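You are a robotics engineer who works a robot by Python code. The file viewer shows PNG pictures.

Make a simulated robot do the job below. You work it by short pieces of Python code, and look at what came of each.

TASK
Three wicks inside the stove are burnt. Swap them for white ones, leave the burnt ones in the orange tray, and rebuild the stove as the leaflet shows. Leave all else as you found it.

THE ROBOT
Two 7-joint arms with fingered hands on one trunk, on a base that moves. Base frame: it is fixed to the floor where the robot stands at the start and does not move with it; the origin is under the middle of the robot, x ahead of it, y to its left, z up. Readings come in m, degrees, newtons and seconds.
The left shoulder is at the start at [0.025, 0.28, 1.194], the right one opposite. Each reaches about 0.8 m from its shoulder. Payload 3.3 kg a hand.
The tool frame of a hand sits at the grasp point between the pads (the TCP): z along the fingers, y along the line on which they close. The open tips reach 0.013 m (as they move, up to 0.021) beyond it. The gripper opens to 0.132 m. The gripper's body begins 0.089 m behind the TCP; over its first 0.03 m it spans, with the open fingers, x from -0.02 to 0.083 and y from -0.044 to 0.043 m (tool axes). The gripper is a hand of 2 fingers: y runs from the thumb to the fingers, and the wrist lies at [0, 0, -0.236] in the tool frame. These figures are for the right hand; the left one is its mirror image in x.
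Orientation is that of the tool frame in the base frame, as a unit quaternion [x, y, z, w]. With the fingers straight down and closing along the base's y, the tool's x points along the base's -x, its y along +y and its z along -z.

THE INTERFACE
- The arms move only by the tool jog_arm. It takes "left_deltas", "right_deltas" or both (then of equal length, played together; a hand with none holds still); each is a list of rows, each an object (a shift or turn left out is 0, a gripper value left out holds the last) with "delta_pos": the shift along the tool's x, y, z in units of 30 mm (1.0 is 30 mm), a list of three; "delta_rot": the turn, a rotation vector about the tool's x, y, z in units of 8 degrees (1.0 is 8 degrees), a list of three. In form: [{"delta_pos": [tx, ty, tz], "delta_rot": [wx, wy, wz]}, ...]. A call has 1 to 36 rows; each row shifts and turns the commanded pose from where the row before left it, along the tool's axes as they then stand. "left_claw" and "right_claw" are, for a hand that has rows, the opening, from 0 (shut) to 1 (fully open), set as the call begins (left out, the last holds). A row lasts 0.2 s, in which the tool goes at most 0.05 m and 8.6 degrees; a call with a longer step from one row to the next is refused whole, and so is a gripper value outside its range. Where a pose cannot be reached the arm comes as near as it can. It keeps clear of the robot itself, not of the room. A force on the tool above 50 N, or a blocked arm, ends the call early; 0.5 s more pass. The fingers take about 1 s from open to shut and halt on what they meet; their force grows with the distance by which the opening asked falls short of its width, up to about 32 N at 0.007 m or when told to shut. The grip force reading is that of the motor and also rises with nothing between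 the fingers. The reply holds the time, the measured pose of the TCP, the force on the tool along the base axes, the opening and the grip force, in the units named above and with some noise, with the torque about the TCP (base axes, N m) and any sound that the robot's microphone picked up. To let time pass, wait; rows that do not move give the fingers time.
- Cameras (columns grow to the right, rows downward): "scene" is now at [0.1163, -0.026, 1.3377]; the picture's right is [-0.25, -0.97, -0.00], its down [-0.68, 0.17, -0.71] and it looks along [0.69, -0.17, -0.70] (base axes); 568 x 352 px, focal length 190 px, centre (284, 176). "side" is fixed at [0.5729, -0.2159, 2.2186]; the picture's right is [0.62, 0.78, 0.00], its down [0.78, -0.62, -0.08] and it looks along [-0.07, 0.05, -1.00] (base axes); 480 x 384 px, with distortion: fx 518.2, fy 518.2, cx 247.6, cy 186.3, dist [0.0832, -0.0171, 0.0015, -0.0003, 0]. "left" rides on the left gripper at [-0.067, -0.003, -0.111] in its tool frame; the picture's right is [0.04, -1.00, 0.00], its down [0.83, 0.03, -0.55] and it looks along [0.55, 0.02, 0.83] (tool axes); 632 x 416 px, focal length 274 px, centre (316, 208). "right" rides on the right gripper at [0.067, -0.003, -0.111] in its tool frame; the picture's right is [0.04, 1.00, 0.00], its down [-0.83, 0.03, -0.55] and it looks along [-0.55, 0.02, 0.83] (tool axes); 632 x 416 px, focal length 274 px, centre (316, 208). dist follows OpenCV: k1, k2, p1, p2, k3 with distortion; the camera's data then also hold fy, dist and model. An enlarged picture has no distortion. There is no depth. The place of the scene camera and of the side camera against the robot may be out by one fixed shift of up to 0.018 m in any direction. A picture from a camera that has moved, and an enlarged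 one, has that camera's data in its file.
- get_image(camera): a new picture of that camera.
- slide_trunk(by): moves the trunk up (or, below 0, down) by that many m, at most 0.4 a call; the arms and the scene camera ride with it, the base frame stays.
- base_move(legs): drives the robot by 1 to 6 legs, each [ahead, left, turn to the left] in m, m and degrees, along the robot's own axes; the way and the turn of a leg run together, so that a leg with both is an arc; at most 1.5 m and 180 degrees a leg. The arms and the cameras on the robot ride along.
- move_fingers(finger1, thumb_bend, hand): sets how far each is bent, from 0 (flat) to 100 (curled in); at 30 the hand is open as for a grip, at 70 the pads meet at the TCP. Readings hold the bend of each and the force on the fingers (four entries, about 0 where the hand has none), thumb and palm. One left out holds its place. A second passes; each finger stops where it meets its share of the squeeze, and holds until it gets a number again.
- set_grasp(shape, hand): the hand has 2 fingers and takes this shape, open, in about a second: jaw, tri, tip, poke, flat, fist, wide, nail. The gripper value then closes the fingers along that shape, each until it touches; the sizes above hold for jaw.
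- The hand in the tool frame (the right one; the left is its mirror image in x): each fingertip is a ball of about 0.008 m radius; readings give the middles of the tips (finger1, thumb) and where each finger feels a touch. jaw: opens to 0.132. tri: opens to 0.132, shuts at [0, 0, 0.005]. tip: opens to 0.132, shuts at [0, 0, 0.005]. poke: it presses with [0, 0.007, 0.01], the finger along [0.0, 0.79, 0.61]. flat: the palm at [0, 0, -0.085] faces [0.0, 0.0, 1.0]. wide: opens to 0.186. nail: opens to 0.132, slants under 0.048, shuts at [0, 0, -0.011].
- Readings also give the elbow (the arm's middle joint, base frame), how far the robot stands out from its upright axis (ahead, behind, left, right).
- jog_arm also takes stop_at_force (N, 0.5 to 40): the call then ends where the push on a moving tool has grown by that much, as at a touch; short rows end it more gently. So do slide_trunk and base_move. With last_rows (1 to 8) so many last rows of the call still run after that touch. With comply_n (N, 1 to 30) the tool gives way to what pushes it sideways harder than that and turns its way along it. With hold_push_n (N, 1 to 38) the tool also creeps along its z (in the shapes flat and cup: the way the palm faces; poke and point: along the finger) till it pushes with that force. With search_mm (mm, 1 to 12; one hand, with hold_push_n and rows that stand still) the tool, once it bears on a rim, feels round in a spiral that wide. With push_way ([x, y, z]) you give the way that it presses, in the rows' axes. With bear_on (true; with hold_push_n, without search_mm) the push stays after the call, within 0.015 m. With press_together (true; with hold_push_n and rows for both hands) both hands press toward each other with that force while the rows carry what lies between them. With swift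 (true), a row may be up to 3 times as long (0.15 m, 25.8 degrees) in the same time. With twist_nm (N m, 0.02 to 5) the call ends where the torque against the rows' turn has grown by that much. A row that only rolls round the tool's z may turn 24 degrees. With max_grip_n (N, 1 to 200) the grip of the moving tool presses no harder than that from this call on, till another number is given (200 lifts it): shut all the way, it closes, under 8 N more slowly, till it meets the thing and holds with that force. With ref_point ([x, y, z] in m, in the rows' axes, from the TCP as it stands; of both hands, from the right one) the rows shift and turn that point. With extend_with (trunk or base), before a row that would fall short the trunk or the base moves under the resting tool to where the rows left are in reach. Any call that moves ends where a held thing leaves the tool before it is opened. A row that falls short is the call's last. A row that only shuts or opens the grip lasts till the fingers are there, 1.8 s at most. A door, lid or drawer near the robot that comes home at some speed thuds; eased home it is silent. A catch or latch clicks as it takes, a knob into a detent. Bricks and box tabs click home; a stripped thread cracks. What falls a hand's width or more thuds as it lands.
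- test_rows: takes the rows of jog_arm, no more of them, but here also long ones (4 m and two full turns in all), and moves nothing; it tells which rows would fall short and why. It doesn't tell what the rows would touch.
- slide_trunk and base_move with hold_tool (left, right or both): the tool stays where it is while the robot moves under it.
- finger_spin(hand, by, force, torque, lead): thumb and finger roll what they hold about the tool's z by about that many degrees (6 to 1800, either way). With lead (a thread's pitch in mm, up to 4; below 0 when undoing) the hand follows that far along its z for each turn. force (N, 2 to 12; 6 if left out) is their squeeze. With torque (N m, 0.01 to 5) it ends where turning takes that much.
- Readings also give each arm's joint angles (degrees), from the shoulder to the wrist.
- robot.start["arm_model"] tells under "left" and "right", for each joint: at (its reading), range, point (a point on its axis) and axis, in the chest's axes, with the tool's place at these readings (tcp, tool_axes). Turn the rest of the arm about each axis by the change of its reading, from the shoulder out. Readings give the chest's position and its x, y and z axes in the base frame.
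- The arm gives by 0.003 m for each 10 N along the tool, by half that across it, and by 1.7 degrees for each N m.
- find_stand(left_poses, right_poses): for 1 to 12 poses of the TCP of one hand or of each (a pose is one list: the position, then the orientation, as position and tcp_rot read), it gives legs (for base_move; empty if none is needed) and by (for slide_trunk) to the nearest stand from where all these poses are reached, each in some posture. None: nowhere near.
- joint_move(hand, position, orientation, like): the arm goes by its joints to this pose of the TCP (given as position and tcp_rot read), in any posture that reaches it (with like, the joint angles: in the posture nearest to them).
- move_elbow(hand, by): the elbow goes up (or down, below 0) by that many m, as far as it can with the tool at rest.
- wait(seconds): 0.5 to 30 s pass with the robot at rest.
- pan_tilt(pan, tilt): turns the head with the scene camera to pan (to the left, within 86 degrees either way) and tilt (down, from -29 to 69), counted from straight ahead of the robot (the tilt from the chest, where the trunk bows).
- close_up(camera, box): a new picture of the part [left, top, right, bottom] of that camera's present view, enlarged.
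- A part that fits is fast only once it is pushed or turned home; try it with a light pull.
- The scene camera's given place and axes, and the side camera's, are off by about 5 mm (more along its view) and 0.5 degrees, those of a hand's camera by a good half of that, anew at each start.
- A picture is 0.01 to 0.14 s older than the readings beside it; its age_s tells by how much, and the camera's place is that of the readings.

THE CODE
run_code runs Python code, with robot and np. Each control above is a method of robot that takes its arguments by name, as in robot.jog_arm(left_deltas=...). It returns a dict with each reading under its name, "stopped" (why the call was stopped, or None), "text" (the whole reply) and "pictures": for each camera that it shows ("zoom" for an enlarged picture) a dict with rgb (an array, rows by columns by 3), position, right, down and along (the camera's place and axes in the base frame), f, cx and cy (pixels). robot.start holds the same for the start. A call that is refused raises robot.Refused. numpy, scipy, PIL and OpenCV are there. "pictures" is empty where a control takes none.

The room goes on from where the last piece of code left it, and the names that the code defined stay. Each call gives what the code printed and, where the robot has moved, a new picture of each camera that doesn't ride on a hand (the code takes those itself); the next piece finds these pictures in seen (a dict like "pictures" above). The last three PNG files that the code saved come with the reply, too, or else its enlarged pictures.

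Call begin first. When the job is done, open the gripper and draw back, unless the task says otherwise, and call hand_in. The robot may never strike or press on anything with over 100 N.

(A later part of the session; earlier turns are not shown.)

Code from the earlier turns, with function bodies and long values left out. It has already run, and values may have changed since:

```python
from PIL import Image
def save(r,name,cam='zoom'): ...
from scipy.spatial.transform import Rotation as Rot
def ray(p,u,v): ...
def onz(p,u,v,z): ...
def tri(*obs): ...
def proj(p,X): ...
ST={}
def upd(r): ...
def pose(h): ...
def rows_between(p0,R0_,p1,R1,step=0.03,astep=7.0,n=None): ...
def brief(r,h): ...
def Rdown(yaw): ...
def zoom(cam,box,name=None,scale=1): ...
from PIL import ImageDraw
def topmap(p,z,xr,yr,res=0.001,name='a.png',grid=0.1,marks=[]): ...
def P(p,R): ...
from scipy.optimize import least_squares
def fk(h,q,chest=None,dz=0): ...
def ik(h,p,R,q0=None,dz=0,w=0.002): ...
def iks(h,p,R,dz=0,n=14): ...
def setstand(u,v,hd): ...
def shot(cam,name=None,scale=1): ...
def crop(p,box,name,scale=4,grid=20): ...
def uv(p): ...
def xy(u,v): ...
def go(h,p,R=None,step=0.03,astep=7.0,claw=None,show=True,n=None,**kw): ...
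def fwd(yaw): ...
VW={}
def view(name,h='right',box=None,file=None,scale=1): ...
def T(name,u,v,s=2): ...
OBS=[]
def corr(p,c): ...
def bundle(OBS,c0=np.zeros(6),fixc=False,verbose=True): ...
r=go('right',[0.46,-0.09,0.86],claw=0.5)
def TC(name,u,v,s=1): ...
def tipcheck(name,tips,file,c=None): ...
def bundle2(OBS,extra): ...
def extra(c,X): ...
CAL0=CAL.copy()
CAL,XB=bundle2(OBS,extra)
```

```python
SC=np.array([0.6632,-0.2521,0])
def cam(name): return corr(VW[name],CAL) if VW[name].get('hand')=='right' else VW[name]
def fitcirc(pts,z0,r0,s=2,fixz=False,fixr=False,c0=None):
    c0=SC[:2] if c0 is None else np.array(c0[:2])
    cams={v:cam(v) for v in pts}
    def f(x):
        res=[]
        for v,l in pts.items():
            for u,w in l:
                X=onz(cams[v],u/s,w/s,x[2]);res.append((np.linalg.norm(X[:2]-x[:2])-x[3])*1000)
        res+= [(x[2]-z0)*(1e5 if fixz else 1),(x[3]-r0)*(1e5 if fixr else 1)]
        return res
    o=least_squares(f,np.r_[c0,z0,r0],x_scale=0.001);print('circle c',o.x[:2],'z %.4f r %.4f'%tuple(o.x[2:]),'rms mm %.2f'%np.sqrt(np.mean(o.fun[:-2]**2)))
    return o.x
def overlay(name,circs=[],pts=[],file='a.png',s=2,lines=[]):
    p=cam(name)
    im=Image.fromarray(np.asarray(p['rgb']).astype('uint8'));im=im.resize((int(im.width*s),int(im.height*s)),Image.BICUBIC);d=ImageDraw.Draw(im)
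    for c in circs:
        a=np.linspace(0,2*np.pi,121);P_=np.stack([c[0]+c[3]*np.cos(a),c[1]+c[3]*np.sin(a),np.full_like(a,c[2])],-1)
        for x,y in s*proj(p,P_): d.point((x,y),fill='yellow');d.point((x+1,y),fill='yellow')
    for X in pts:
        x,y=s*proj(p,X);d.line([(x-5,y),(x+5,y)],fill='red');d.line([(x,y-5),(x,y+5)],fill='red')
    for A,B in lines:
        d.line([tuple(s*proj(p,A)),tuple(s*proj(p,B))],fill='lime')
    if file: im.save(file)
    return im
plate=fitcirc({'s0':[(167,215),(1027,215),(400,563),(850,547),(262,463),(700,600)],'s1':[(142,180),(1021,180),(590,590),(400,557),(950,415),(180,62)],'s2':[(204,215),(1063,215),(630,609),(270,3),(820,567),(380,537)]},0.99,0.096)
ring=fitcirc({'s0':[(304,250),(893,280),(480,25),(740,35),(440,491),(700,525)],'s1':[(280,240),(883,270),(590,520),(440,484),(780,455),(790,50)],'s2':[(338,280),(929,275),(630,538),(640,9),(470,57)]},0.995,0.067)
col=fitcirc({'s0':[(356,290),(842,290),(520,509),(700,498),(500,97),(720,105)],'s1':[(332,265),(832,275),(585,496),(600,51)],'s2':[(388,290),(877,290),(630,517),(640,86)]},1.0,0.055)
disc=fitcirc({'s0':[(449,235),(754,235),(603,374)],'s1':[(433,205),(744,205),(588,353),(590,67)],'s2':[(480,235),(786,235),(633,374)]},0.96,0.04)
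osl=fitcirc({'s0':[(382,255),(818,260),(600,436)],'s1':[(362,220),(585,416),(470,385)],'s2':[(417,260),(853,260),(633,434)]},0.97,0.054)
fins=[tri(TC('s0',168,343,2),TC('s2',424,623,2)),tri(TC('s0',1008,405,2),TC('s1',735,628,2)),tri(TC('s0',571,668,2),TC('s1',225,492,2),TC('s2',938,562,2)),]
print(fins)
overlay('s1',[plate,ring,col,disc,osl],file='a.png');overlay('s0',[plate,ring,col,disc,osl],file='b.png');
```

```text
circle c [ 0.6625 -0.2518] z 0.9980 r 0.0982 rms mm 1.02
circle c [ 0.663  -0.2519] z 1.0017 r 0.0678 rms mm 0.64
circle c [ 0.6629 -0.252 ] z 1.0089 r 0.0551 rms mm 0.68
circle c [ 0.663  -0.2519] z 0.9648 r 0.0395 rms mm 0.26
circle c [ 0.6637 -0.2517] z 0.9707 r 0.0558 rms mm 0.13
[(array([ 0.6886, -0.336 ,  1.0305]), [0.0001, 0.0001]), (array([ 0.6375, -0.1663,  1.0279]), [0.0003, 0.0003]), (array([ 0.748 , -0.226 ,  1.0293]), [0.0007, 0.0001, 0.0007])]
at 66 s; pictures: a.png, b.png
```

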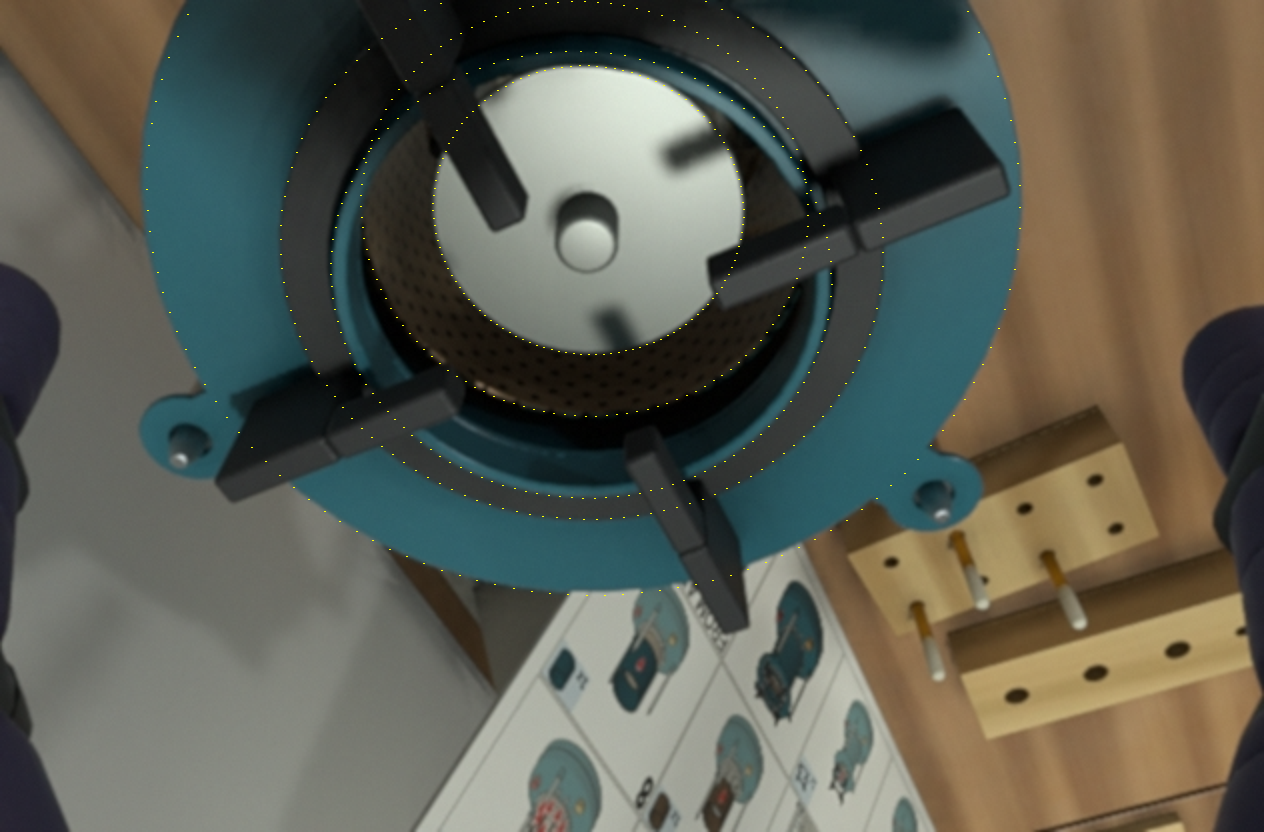

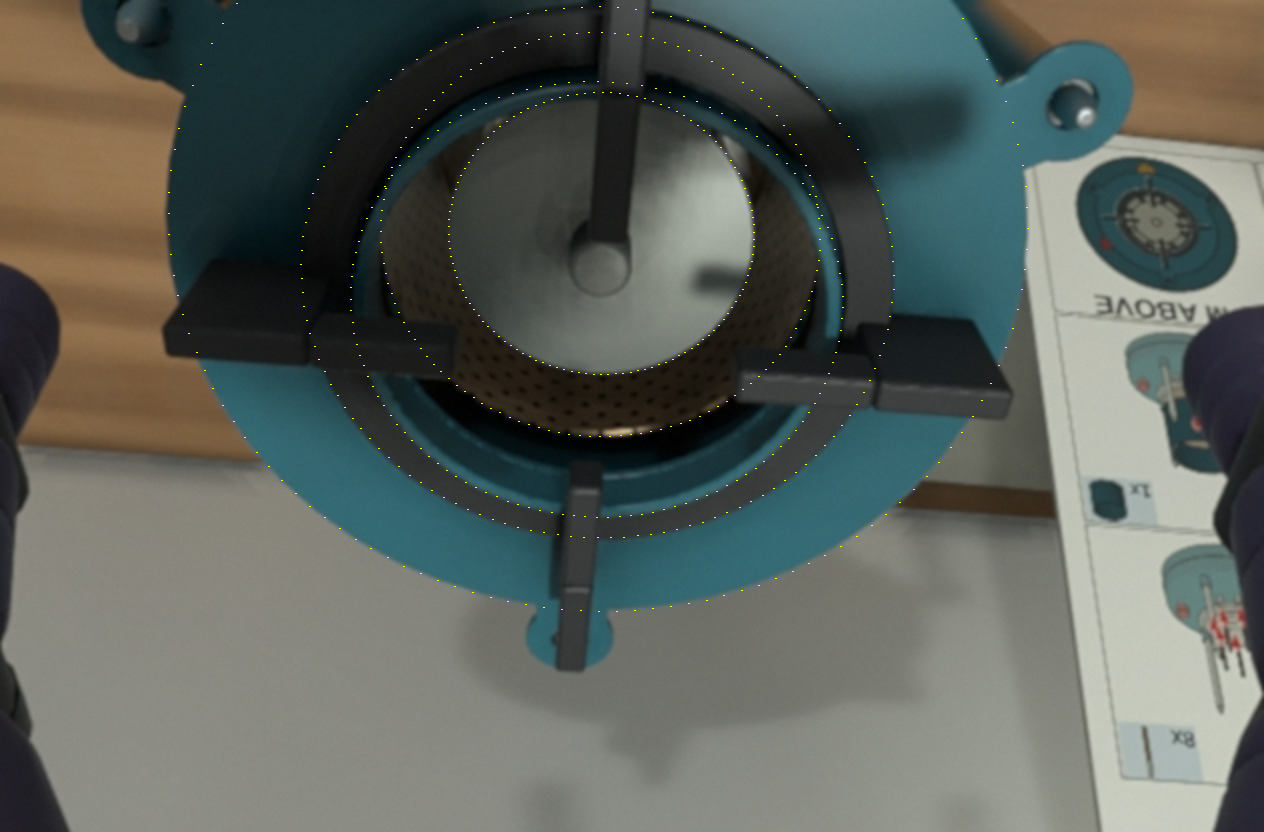

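```python
go('right',[0.48,-0.12,1.10],Rdown(30))
def settle(h,p,R,tol=0.0006,k=3):
    for i in range(k):
        upd(robot.wait(seconds=0.5))
        p0,R0_=pose(h)
        if np.linalg.norm(p0-p)<tol and (R0_.inv()*R).magnitude()<0.004: break
        go(h,p,R,show=False)
    brief({**ST},h)
go('right',SC+[0,0,1.10],Rdown(16.9));print(ST['right_joint angles'])
r=upd(robot.set_grasp(shape='wide',hand='right'));upd(robot.wait(seconds=1));print(ST['right_fingertips'],ST['right_bend'],ST['right_gripper_width'])
go('right',SC+[0,0,1.05],Rdown(16.9))
upd(robot.wait(seconds=0.5));brief(ST,'right')
view('w0',file='a.png',scale=2)
zoom('scene',[300,130,410,240],'b.png',2)
```

```text
right t 67.8 pos [0.4787, -0.1205, 1.0962] q [-0.258, 0.966, -0.001, 0.0] F [-0.4, -0.1, -0.7] T [0.0, 0.01, 0.06] w 0.0658 g 0.0  
right t 69.9 pos [0.6637, -0.254, 1.0988] q [-0.145, 0.989, -0.001, 0.0] F [0.3, -0.4, 0.1] T [-0.02, 0.01, -0.01] w 0.0658 g 0.0  
[131.9, 53.2, -131.3, 102.0, -79.1, 21.5, 58.1]
[[-0.0002, 0.1023, -0.0128], [-0.0003, -0.1012, -0.0145]] [2.0, 0.0] 0.1862
right t 73.4 pos [0.6631, -0.2528, 1.0506] q [-0.145, 0.989, 0.0, -0.002] F [0.3, 0.1, 0.0] T [0.03, -0.04, -0.01] w 0.1862 g 0.1  
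right t 73.9 pos [0.6636, -0.2529, 1.0511] q [-0.145, 0.989, 0.0, -0.002] F [0.1, -0.5, 0.0] T [0.02, -0.01, -0.01] w 0.1862 g 0.0
at 74 s; pictures: scene, side, a.png, b.png
```

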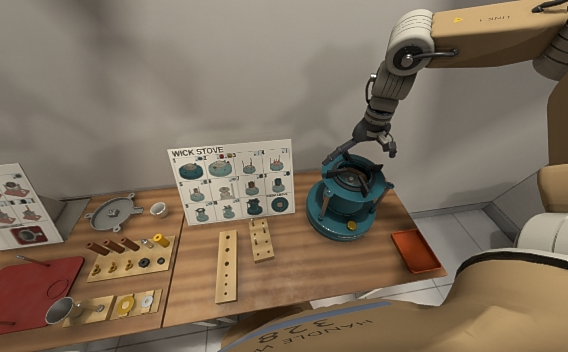

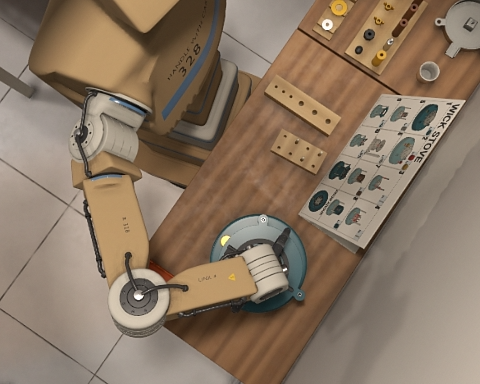

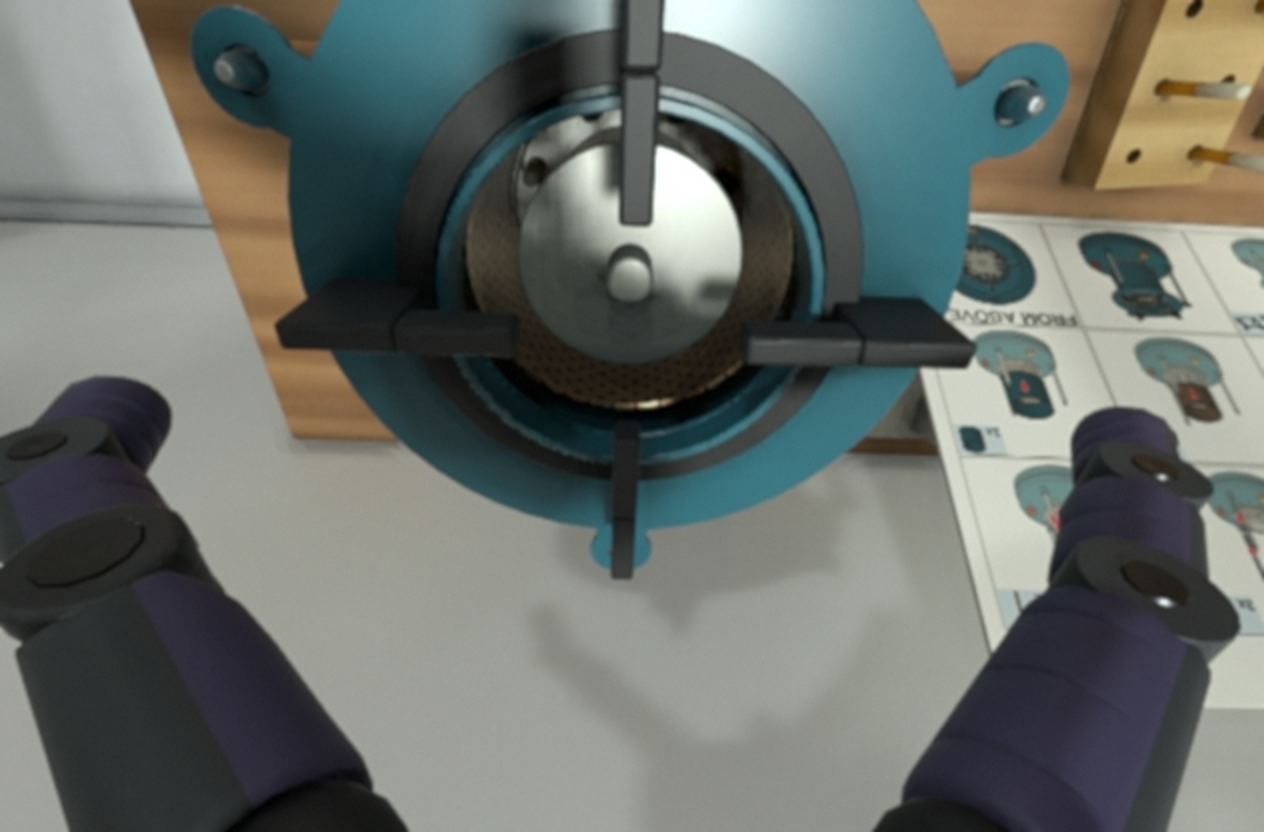

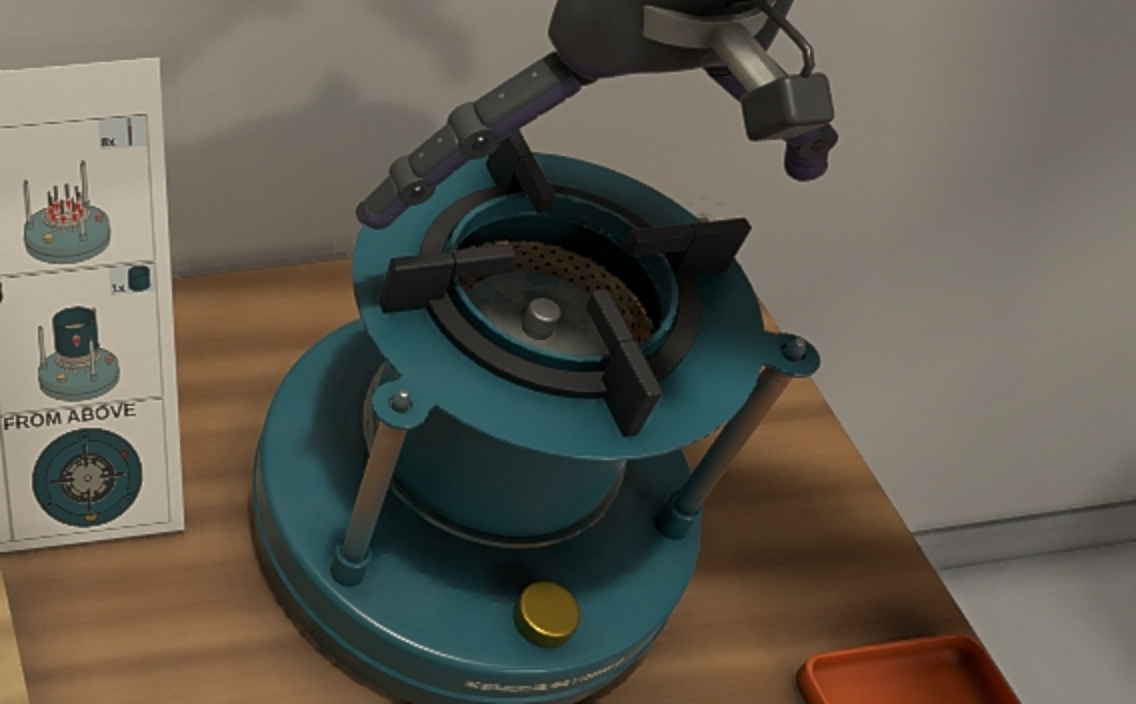

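```python
def intool(name,u,v,xt,s=2):
    p=cam(name);t,R=VW[name]['tcp'];o,d=ray(p,u/s,v/s);o=R.inv().apply(o-t);d=R.inv().apply(d)
    return o+d*(xt-o[0])/d[0]
print('wide',intool('w0',1155,467,0.01),intool('w0',1155,585,0.0125),intool('w0',37,443,0.01),intool('w0',87,553,0.0125))
print('shut',intool('x',735,388,0.01),intool('x',864,487,0.0125),intool('x',502,391,0.01),intool('x',328,476,0.0125))
print('fin pts')
print('L outer top',tri(TC('w0',971,356,2),TC('s0',1008,405,2),TC('s1',735,628,2)))
print('R outer top',tri(TC('w0',281,336,2),TC('s0',168,343,2),TC('s2',424,623,2)))
print('near inner top',tri(TC('w0',635,222,2),TC('s1',510,224,2),TC('s2',511,295,2)))
print('L inner top',tri(TC('w0',750,352,2),TC('s0',739,387,2),TC('s2',727,269,2)))
print('R inner top',tri(TC('w0',514,346,2),TC('s0',455,363,2),TC('s1',716,296,2)))
view('w1',box=[300,110,500,241],file='a.png',scale=2)
view('w2',box=[120,110,320,241],file='b.png',scale=2)
```

```text
wide [ 0.01    0.0863 -0.0361] [ 0.0125  0.0632 -0.0624] [ 0.01   -0.0891 -0.0378] [ 0.0125 -0.0617 -0.0612]
shut [ 0.01   0.021 -0.01 ] [ 0.0125  0.0348 -0.0422] [ 0.01   -0.0246 -0.0141] [ 0.0125 -0.0436 -0.0433]
fin pts
L outer top (array([ 0.6375, -0.1662,  1.0281]), [0.0005, 0.0001, 0.0005])
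R outer top (array([ 0.6885, -0.3359,  1.0303]), [0.0004, 0.0001, 0.0003])
near inner top (array([ 0.6538, -0.2667,  0.999 ]), [0.0159, 0.0229, 0.0115])
L inner top (array([ 0.6549, -0.222 ,  1.0294]), [0.0004, 0.0004, 0.0004])
R inner top (array([ 0.6393, -0.282 ,  1.0805]), [0.0075, 0.0009, 0.0074])
at 74 s; pictures: a.png, b.png
```

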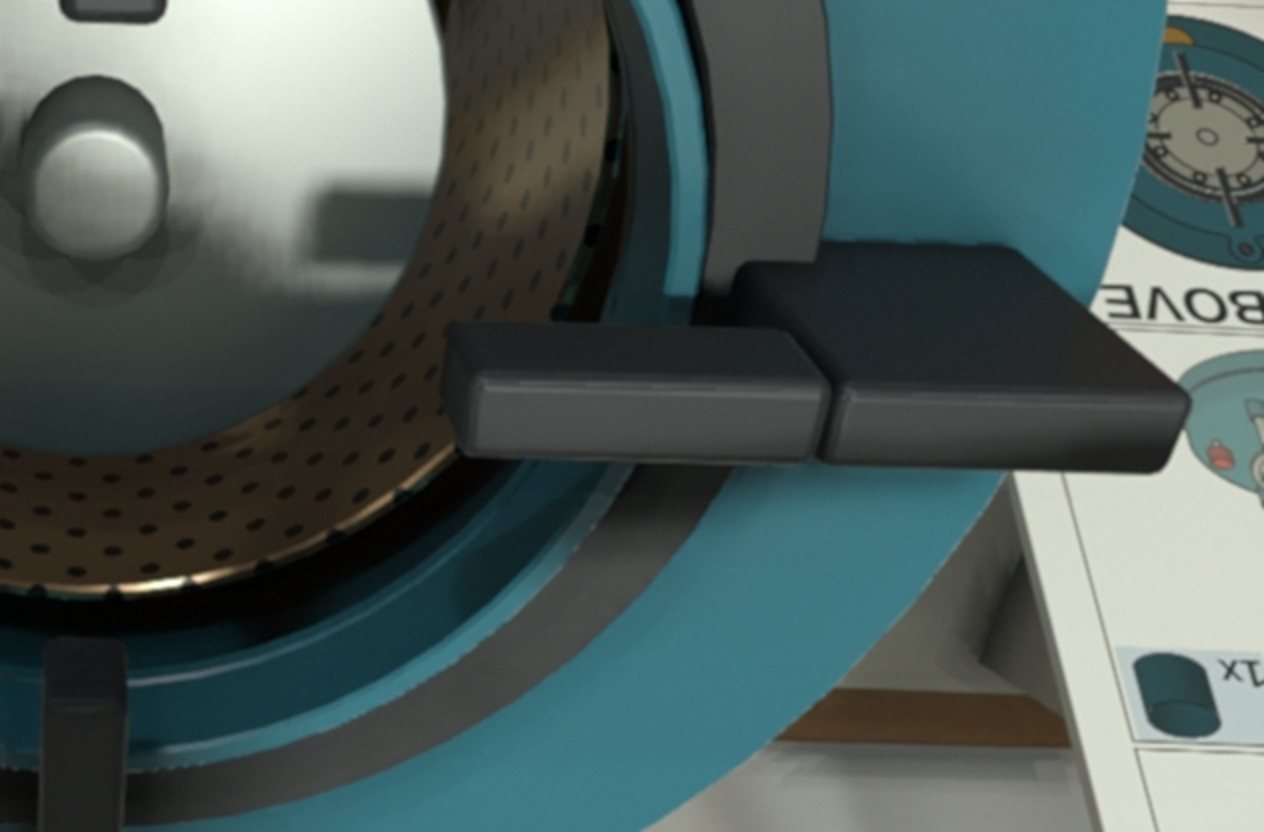

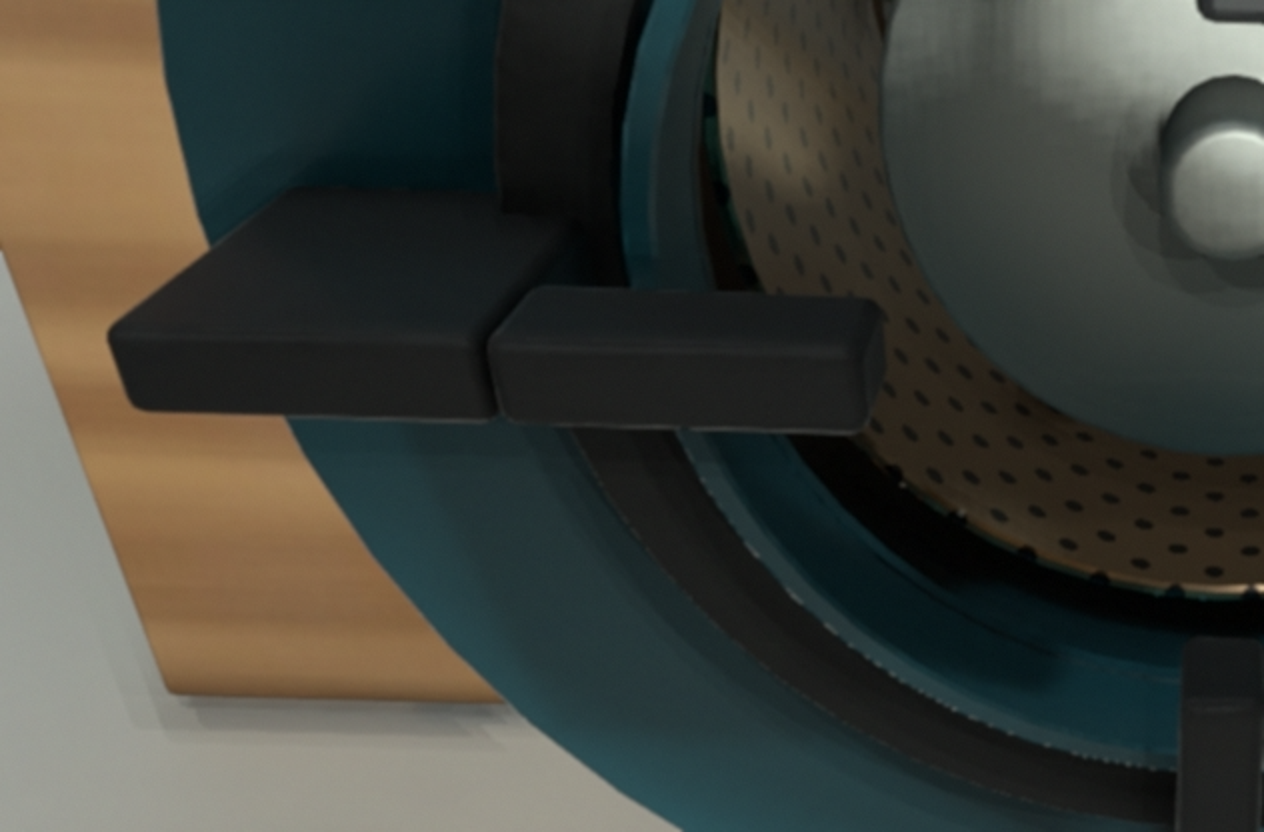

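```python
p=cam('w2')
a=[onz(p,u/2,v/2,1.0293) for u,v in [(110,336),(135,410),(858,352),(865,432)]];print(a)
om=(a[0]+a[1])/2;im_=(a[2]+a[3])/2;print(om,im_,np.linalg.norm(om-im_),np.linalg.norm(a[0]-a[1]),np.degrees(np.arctan2(*(im_-om)[[1,0]])))
def onplane(p,u,v,X,n):
    o,d=ray(p,u,v);return o+d*((np.array(X)-o)@n)/(d@n)
n=fwd(16.9)
print('bar bottom',onplane(p,875/2,300/2,a[2],n),'fin bottom',onplane(p,290/2,188/2,a[0],n))
go('right',SC+[0,0,1.08])
r=upd(robot.set_grasp(shape='jaw',hand='right'))
FG=(om+im_)/2
go('right',[FG[0],FG[1],1.06],Rdown(16.9),claw=0.58)
upd(robot.wait(seconds=1));print(ST['right_fingertips'],ST['right_gripper_width'])
settle('right',np.array([FG[0],FG[1],1.05]),Rdown(16.9))
view('w3',box=[200,110,432,263],file='a.png',scale=2)
```

```text
[array([ 0.6863, -0.3374,  1.0293]), array([ 0.6925, -0.3356,  1.0293]), array([ 0.6687, -0.2812,  1.0293]), array([ 0.6755, -0.2792,  1.0293])]
[ 0.6894 -0.3365  1.0293] [ 0.6721 -0.2802  1.0293] 0.05890622909300588 0.006490378530290003 107.1127647893738
bar bottom [ 0.6688 -0.2816  1.0188] fin bottom [ 0.6866 -0.3385  0.9951]
right t 74.7 pos [0.663, -0.2495, 1.0798] q [-0.145, 0.989, 0.0, -0.001] F [0.9, 0.3, -0.7] T [0.01, -0.01, 0.0] w 0.1862 g 0.0  
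right t 76.7 pos [0.6818, -0.3083, 1.0608] q [-0.149, 0.989, 0.0, 0.002] F [-0.2, 0.3, 0.4] T [-0.04, -0.01, 0.01] w 0.0853 g 0.0  
[[0.0005, 0.0461, 0.0056], [0.0001, -0.0466, 0.0048]] 0.0769
right t 81.0 pos [0.6814, -0.3092, 1.0489] q [-0.149, 0.989, 0.002, 0.0] F [-0.1, 0.3, 0.0] T [-0.02, 0.0, 0.0] w 0.0769 g 0.1
at 81 s; pictures: scene, side, a.png
```

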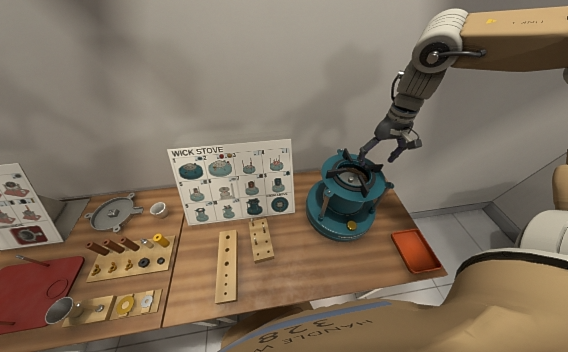

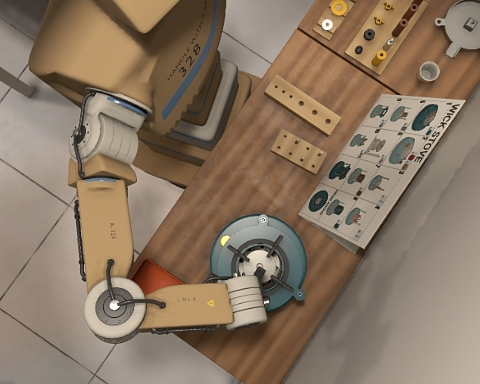

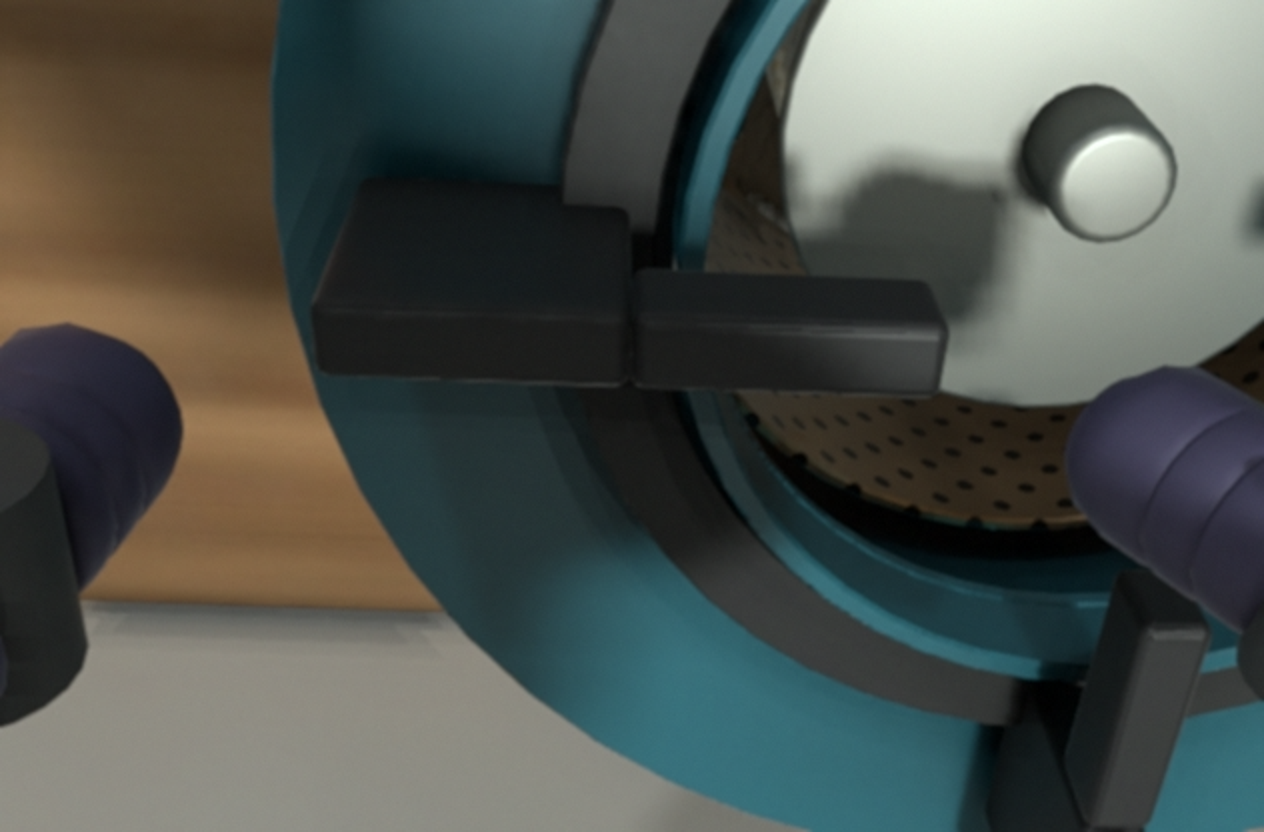

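```python
def mean_pose(h,n=3):
    ps=[];qs=[];fs=[]
    for i in range(n):
        upd(robot.wait(seconds=0.5));ps.append(ST[h+'_position']);qs.append(ST[h+'_tcp_rot']);fs.append(ST[h+'_force'])
    ST[h+'_position']=np.mean(ps,0);ST[h+'_tcp_rot']=Rot.from_quat(qs).mean().as_quat();ST[h+'_force']=np.mean(fs,0)
    return pose(h)
def settle(h,p,R,tol=0.0005,k=3):
    p=np.array(p,float)
    for i in range(k+1):
        p0,R0_=mean_pose(h)
        if i==k or (np.linalg.norm(p0-p)<tol and (R0_.inv()*R).magnitude()<0.004): break
        go(h,p,R,show=False)
    print('settled',i,'err mm',np.round((p0-p)*1000,2),'deg',np.round(np.degrees((R0_*R.inv()).as_rotvec()),2),'F',ST[h+'_force'])
p=cam('w3');t,R=VW['w3']['tcp']
a=[onz(p,u/2,v/2,1.0293) for u,v in [(313,307),(320,374),(947,328),(938,394)]];print([R.inv().apply(x-t) for x in a],np.mean(a,0),FG)
G1=np.array([FG[0],FG[1],1.0285]);R1=Rdown(17.0)
r=go('right',G1,R1,step=0.005,stop_at_force=5)
settle('right',G1,R1)
view('w4',box=[200,110,432,263],file='a.png',scale=2)
```

```text
[array([ 0.0054, -0.0272,  0.0195]), array([-0.0014, -0.027 ,  0.0195]), array([0.0056, 0.0307, 0.0197]), array([-0.0012,  0.031 ,  0.0197])] [ 0.6788 -0.308   1.0293] [ 0.6808 -0.3084  1.0293]
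right t 82.4 pos [0.6802, -0.3071, 1.0282] q [-0.15, 0.989, -0.004, 0.0] F [0.3, -0.3, 0.1] T [0.03, 0.0, -0.02] w 0.0769 g 0.1  
settled 3 err mm [ 0.38  0.97 -0.8 ] deg [-0.19 -0.26 -0.32] F [ 0.3    -0.0667  0.1667]
at 90 s; pictures: scene, side, a.png
```

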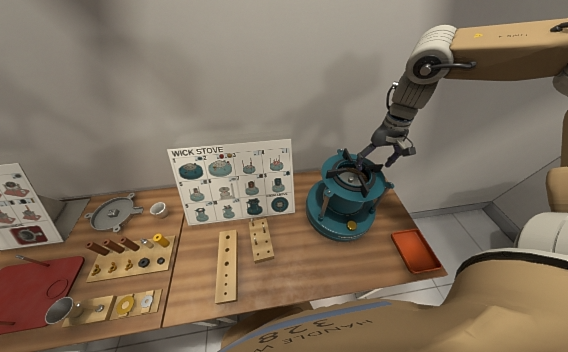

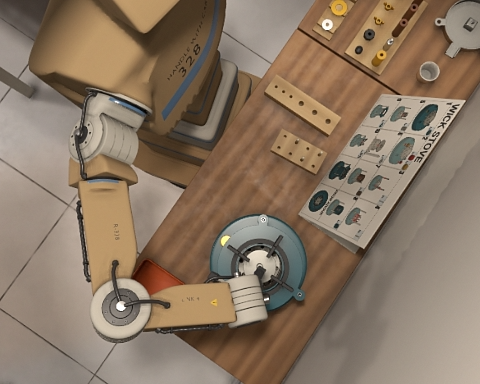

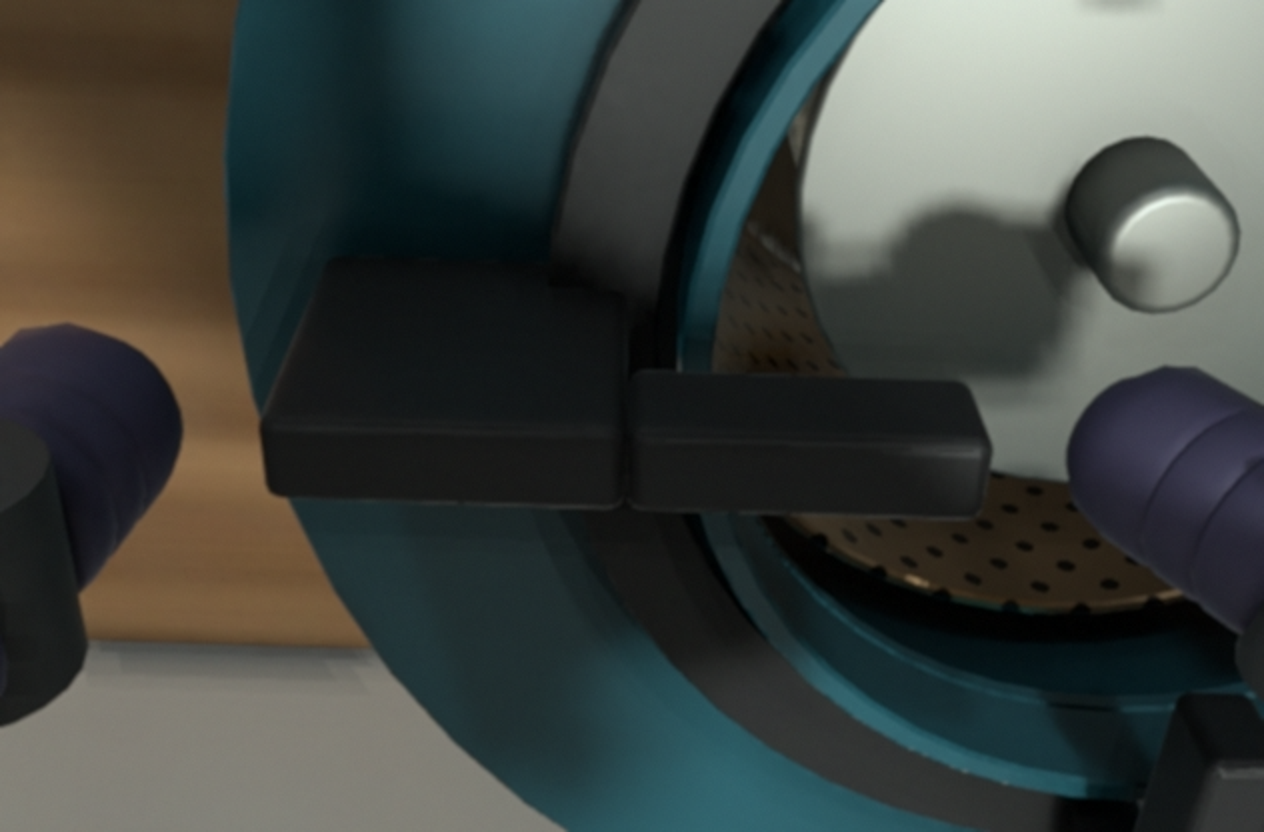

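```python
ps=[];Rs=[]
for k,p in VW.items():
    t,R=p['tcp'];ps.append(R.inv().apply(p['position']-t));Rs.append(R.inv()*Rot.from_matrix(np.array([p['right'],p['down'],p['along']]).T))
ps=np.array(ps);MR=Rot.concatenate(Rs).mean();MP=ps.mean(0);print(MP,ps.std(0),MR.as_matrix().T,np.std([np.degrees((MR.inv()*x).as_rotvec()) for x in Rs],0))
def toolcam(name):
    q=dict(VW[name]);q['position']=MP;q['right'],q['down'],q['along']=MR.as_matrix().T
    return corr(q,CAL)
def cam(name):
    if VW[name].get('hand')!='right': return VW[name]
    q=dict(VW[name]);t,R=q['tcp'];q['position']=t+R.apply(MP);q['right'],q['down'],q['along']=(R*MR).as_matrix().T
    return corr(q,CAL)
p=toolcam('w4')
for z in (-0.0016,0,-0.003):
    a=np.array([onz(p,u/2,v/2,z) for u,v in [(262,425),(270,495),(991,447),(980,517)]]);print(z,a.mean(0),a[2]-a[0],a[3]-a[1])
raw=[]
for i in range(6):
    r=robot.wait(seconds=0.5);raw.append(r['right_position']+r['right_tcp_rot'])
print(np.array(raw))
```

```text
[ 0.0668 -0.0028 -0.1106] [0.0009 0.0008 0.0005] [[ 0.0408  0.9992  0.0004]
 [-0.8322  0.0342 -0.5534]
 [-0.5529  0.0222  0.8329]] [0.0427 0.0515 0.0859]
-0.0016 [ 0.0012  0.0004 -0.0016] [0.0002 0.0583 0.    ] [0.0001 0.0586 0.    ]
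0 [0.0002 0.0004 0.    ] [0.0002 0.0592 0.    ] [0.0001 0.0595 0.    ]
-0.003 [ 0.002   0.0003 -0.003 ] [ 0.0002  0.0575 -0.    ] [ 0.0001  0.0578 -0.    ]
[[ 0.6811 -0.3074  1.0277 -0.145   0.989  -0.002   0.002 ]
 [ 0.6811 -0.3074  1.0277 -0.145   0.989  -0.002   0.002 ]
 [ 0.6811 -0.3074  1.0277 -0.145   0.989  -0.002   0.002 ]
 [ 0.6811 -0.3074  1.0277 -0.145   0.989  -0.002   0.002 ]
 [ 0.6811 -0.3074  1.0277 -0.145   0.989  -0.002   0.002 ]
 [ 0.6812 -0.3074  1.0277 -0.145   0.989  -0.002   0.002 ]]
at 93 s; pictures: scene, side
```

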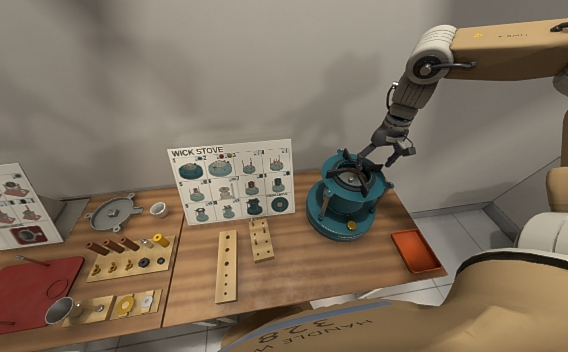

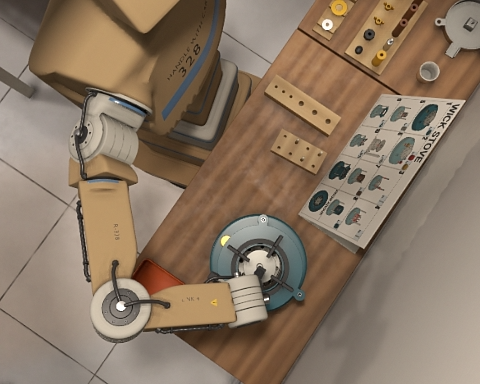

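```python
def tcp_from_pic(p):
    Rc=Rot.from_matrix(np.array([p['right'],p['down'],p['along']]).T);R=Rc*MR.inv();return np.array(p['position'])-R.apply(MP),R
for k,p in VW.items():
    t,R=tcp_from_pic(p);print(k,t,np.round((t-p['tcp'][0])*1000,1),p['age_s'])
for i in range(4):
    r=robot.get_image(camera='right');p=r['pictures']['right'];print(tcp_from_pic(p)[0],p['position'],r.get('right_position'))
print(fk('right',ST['right_joint angles'])[0])
```

```text
s0 [ 0.6086 -0.2668  1.1213] [ 0.4 -0.3  0.4] 0.028
s1 [ 0.6457 -0.3009  1.12  ] [1.2 0.4 1.1] 0.04
s2 [ 0.6181 -0.2177  1.1215] [ 0.9 -1.6  0.3] 0.031
c0 [0.4102 0.0862 0.9297] [0.  0.4 0.8] 0.04
c1 [0.4203 0.0404 0.9307] [-0.3 -0.5  0.3] 0.028
c2 [0.4265 0.0452 0.8804] [ 0.2 -0.6  0.6] 0.042
c3 [0.4651 0.0386 0.8811] [ 0.1  0.5 -0.2] 0.037
c4 [ 0.4562 -0.007   0.93  ] [-1.  -0.5 -0.4] 0.034
c5 [0.5046 0.0088 0.9199] [ 1.  -0.8  0.1] 0.03
tipshut [ 0.4592 -0.0904  0.8179] [-0.9 -0.7 -0.8] 0.051
x [ 0.4592 -0.0904  0.8179] [-0.9 -0.7 -0.8] 0.051
th [ 0.461  -0.0925  0.8614] [ 0.8 -1.9 -0.7] 0.054
w0 [ 0.6644 -0.2516  1.0512] [0.8 1.3 0.1] 0.03
w1 [ 0.6644 -0.2516  1.0512] [0.8 1.3 0.1] 0.03
w2 [ 0.6644 -0.2516  1.0512] [0.8 1.3 0.1] 0.03
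w3 [ 0.6806 -0.3082  1.0483] [-0.8  1.  -0.6] 0.022
w4 [ 0.6809 -0.3076  1.0273] [-0.2 -0.2 -0.4] 0.034
[ 0.681  -0.3076  1.0273] [ 0.6173 -0.3289  1.1377] None
[ 0.681  -0.3076  1.0273] [ 0.6173 -0.3289  1.1377] None
[ 0.681  -0.3076  1.0273] [ 0.6173 -0.3289  1.1377] None
[ 0.681  -0.3076  1.0273] [ 0.6173 -0.3289  1.1377] None
[ 0.6785 -0.308   1.0298]
at 93 s; pictures: none, as the robot has not moved
```

```python
def resid(camf):
    out=[]
    for n in sorted({o[1] for o in OBS}):
        ob_=[(camf(o[0]),o[2],o[3]) for o in OBS if o[1]==n]
        if len(ob_)>2 and n!='tab': out+=tri(*ob_)[1]
    return np.sqrt(np.mean(np.square(out)))*1000
print('tcp reading',resid(cam),'picture',resid(lambda n:corr(VW[n],CAL)),resid(lambda n:corr(VW[n],CAL0)))
```

```text
tcp reading 0.7474400756359446 picture 0.33565855667130945 0.3193743884534262
at 93 s; pictures: none, as the robot has not moved
```

```python
def cam(name): return corr(VW[name],CAL) if VW[name].get('hand')=='right' else VW[name]
def sync():
    p=robot.get_image(camera='right')['pictures']['right'];t,R=tcp_from_pic(p)
    ST['right_position']=t;ST['right_tcp_rot']=R.as_quat();return t,R
def mv(p,R=None,show=True,**kw):
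    sync();r=go('right',np.array(p,float),R,show=False,**kw);sync()
    if show: st()
    return r
def st():
    t,R=pose('right');e=(R*Rdown(0).inv()).as_euler('ZYX',degrees=True)
    print('t',ST['clock'],'p',t,'yaw/tilt',np.round(e,2),'F',ST['right_force'],'T',ST['right_ft_torque'],'w',ST['right_gripper_width'],'g',ST['right_grasp_force'],('STOP '+ST['stopped']) if ST['stopped'] else '',ST.get('sound',''),ST.get('sounds',''))
def settle(p,R,tol=0.0004,k=3):
    p=np.array(p,float)
    for i in range(k+1):
        upd(robot.wait(seconds=0.5));p0,R0_=sync()
        if i==k or (np.linalg.norm(p0-p)<tol and (R0_.inv()*R).magnitude()<0.004): break
        go('right',p,R,show=False)
    print('settled',i,'err mm',np.round((p0-p)*1000,2),'deg',np.round(np.degrees((R0_*R.inv()).as_rotvec()),2),'F',ST['right_force'])
def view(name,h='right',box=None,file=None,scale=2):
    r=robot.close_up(camera=h,box=[int(b) for b in box]) if box is not None else robot.get_image(camera=h)
    p=dict(r['pictures']['zoom' if box is not None else h]);p['hand']=h
    if h=='right': p['tcp']=tcp_from_pic(p)
    VW[name]=p
    if file:
        im=Image.fromarray(np.asarray(p['rgb']).astype('uint8'))
        if scale!=1: im=im.resize((int(im.width*scale),int(im.height*scale)),Image.BICUBIC)
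        im.save(file)
    return p
def grip(c,n=None,rows=5):
    kw={} if n is None else {'max_grip_n':n}
    r=upd(robot.jog_arm(right_deltas=[{}]*rows,right_claw=c,**kw));sync();st();print(r['right_fingertips'],r['right_finger forces']);return r
def W(s=1):
    r=upd(robot.wait(seconds=s));sync();st();return r
W(1)
r=grip(0,25,8);print(r['text'])
```

```text
t 94.0 p [ 0.6809 -0.3076  1.0273] yaw/tilt [16.78 -0.15 -0.37] F [0.8, 0.1, -0.7] T [0.02, -0.01, -0.02] w 0.0769 g 0.0   
t 97.0 p [ 0.6806 -0.3074  1.0273] yaw/tilt [16.78 -0.14 -0.36] F [-0.1, -0.6, 0.8] T [0.03, 0.04, -0.03] w 0.0534 g 25.3   
[[-0.0001, 0.0343, 0.0049], [0.0, -0.0346, 0.0033]] [22.8, 0.0, 0.0, 0.1, 23.6, 0.1]
clock: 97.0
left_position: [0.2062, 0.2768, 1.3118]
left_tcp_rot: [-0.281, 0.96, 0.001, -0.001]
left_force: [-0.3, 0.5, -0.9]
left_mean force: [0.0, 0.06, -0.05]
left_ft_torque: [-0.02, -0.01, -0.02]
left_gripper_width: 0.1319
left_grasp_force: 0.0
left_shape: jaw
left_bend: [30.0, 30.0]
left_finger forces: [0.0, 0.1, 0.0, 0.0, 0.1, 0.1]
left_fingertips: [[0.0005, 0.0734, 0.0055], [-0.0001, -0.0748, 0.0055]]
left_joint angles: [168.3, 30.4, -125.0, 111.9, -83.9, 62.7, -116.9]
left_elbow: [-0.0173, 0.2944, 1.5673]
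right_position: [0.6808, -0.3073, 1.0276]
right_tcp_rot: [-0.145, 0.989, -0.002, 0.002]
right_force: [-0.1, -0.6, 0.8]
right_mean force: [0.12, -0.47, -0.12]
right_ft_torque: [0.03, 0.04, -0.03]
right_gripper_width: 0.0534
right_grasp_force: 25.3
right_shape: jaw
right_bend: [54.0, 54.0]
right_finger forces: [22.8, 0.0, 0.0, 0.1, 23.6, 0.1]
right_fingertips: [[-0.0001, 0.0343, 0.0049], [0.0, -0.0346, 0.0033]]
right_touch: [[-0.0002, 0.0298, 0.0042], [0.0003, -0.0299, 0.0035]]
right_joint angles: [125.1, 61.8, -136.1, 99.3, -73.1, 12.6, 49.0]
right_elbow: [0.543, -0.4554, 1.382]
right joints allow a turn about the tool's z of: [120.0, -220.0]
trunk travel left (down, up): [-0.595, 0.166]
robot x, y, heading: [0.1244, -0.1011, 32.7]
stands out: [0.402, 0.301, 0.476, 0.602]
chest position: [0.1326, -0.0975, 1.313]
chest axes: [[0.842, 0.5394, -0.0082], [-0.5394, 0.8421, 0.0013], [0.0076, 0.0033, 1.0]]
head pan, tilt: [-25.0, 50.0]
at 97 s; pictures: scene, side
```

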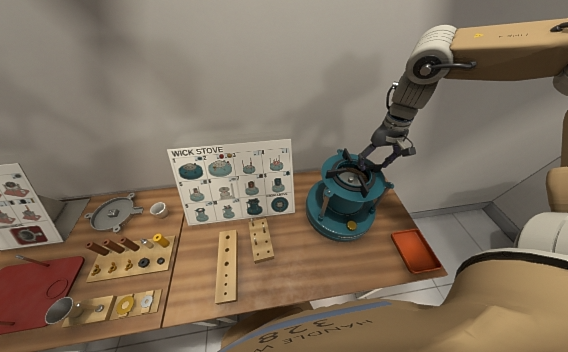

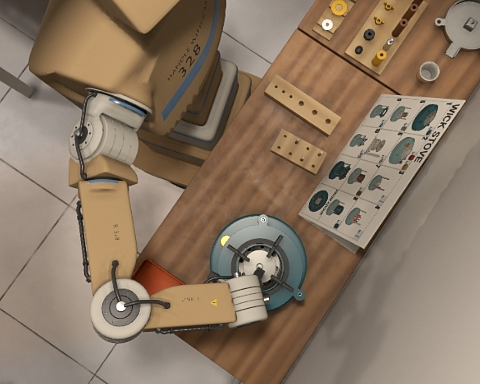

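```python
HOME={}
HOME['pan']=sync()
view('pan_g',file=None)
t,R=sync()
r=mv(t+[0,0,0.025],step=0.003,stop_at_force=10)
W(1);print(ST['right_touch'])
view('pan_l',file='a.png')
zoom('scene',[300,130,410,240],'b.png',2)
```

```text
t 99.2 p [ 0.6809 -0.3082  1.0539] yaw/tilt [16.64 -0.15 -0.24] F [-0.2, 0.4, -4.2] T [-0.24, -0.08, -0.01] w 0.0535 g 25.1   
t 100.2 p [ 0.6811 -0.3081  1.0538] yaw/tilt [16.61 -0.17 -0.25] F [0.4, 1.1, -5.0] T [-0.29, -0.05, -0.05] w 0.0535 g 24.3   
[[-0.0003, 0.0304, 0.0053], [-0.0007, -0.03, 0.0044]]
at 100 s; pictures: scene, side, a.png, b.png
```

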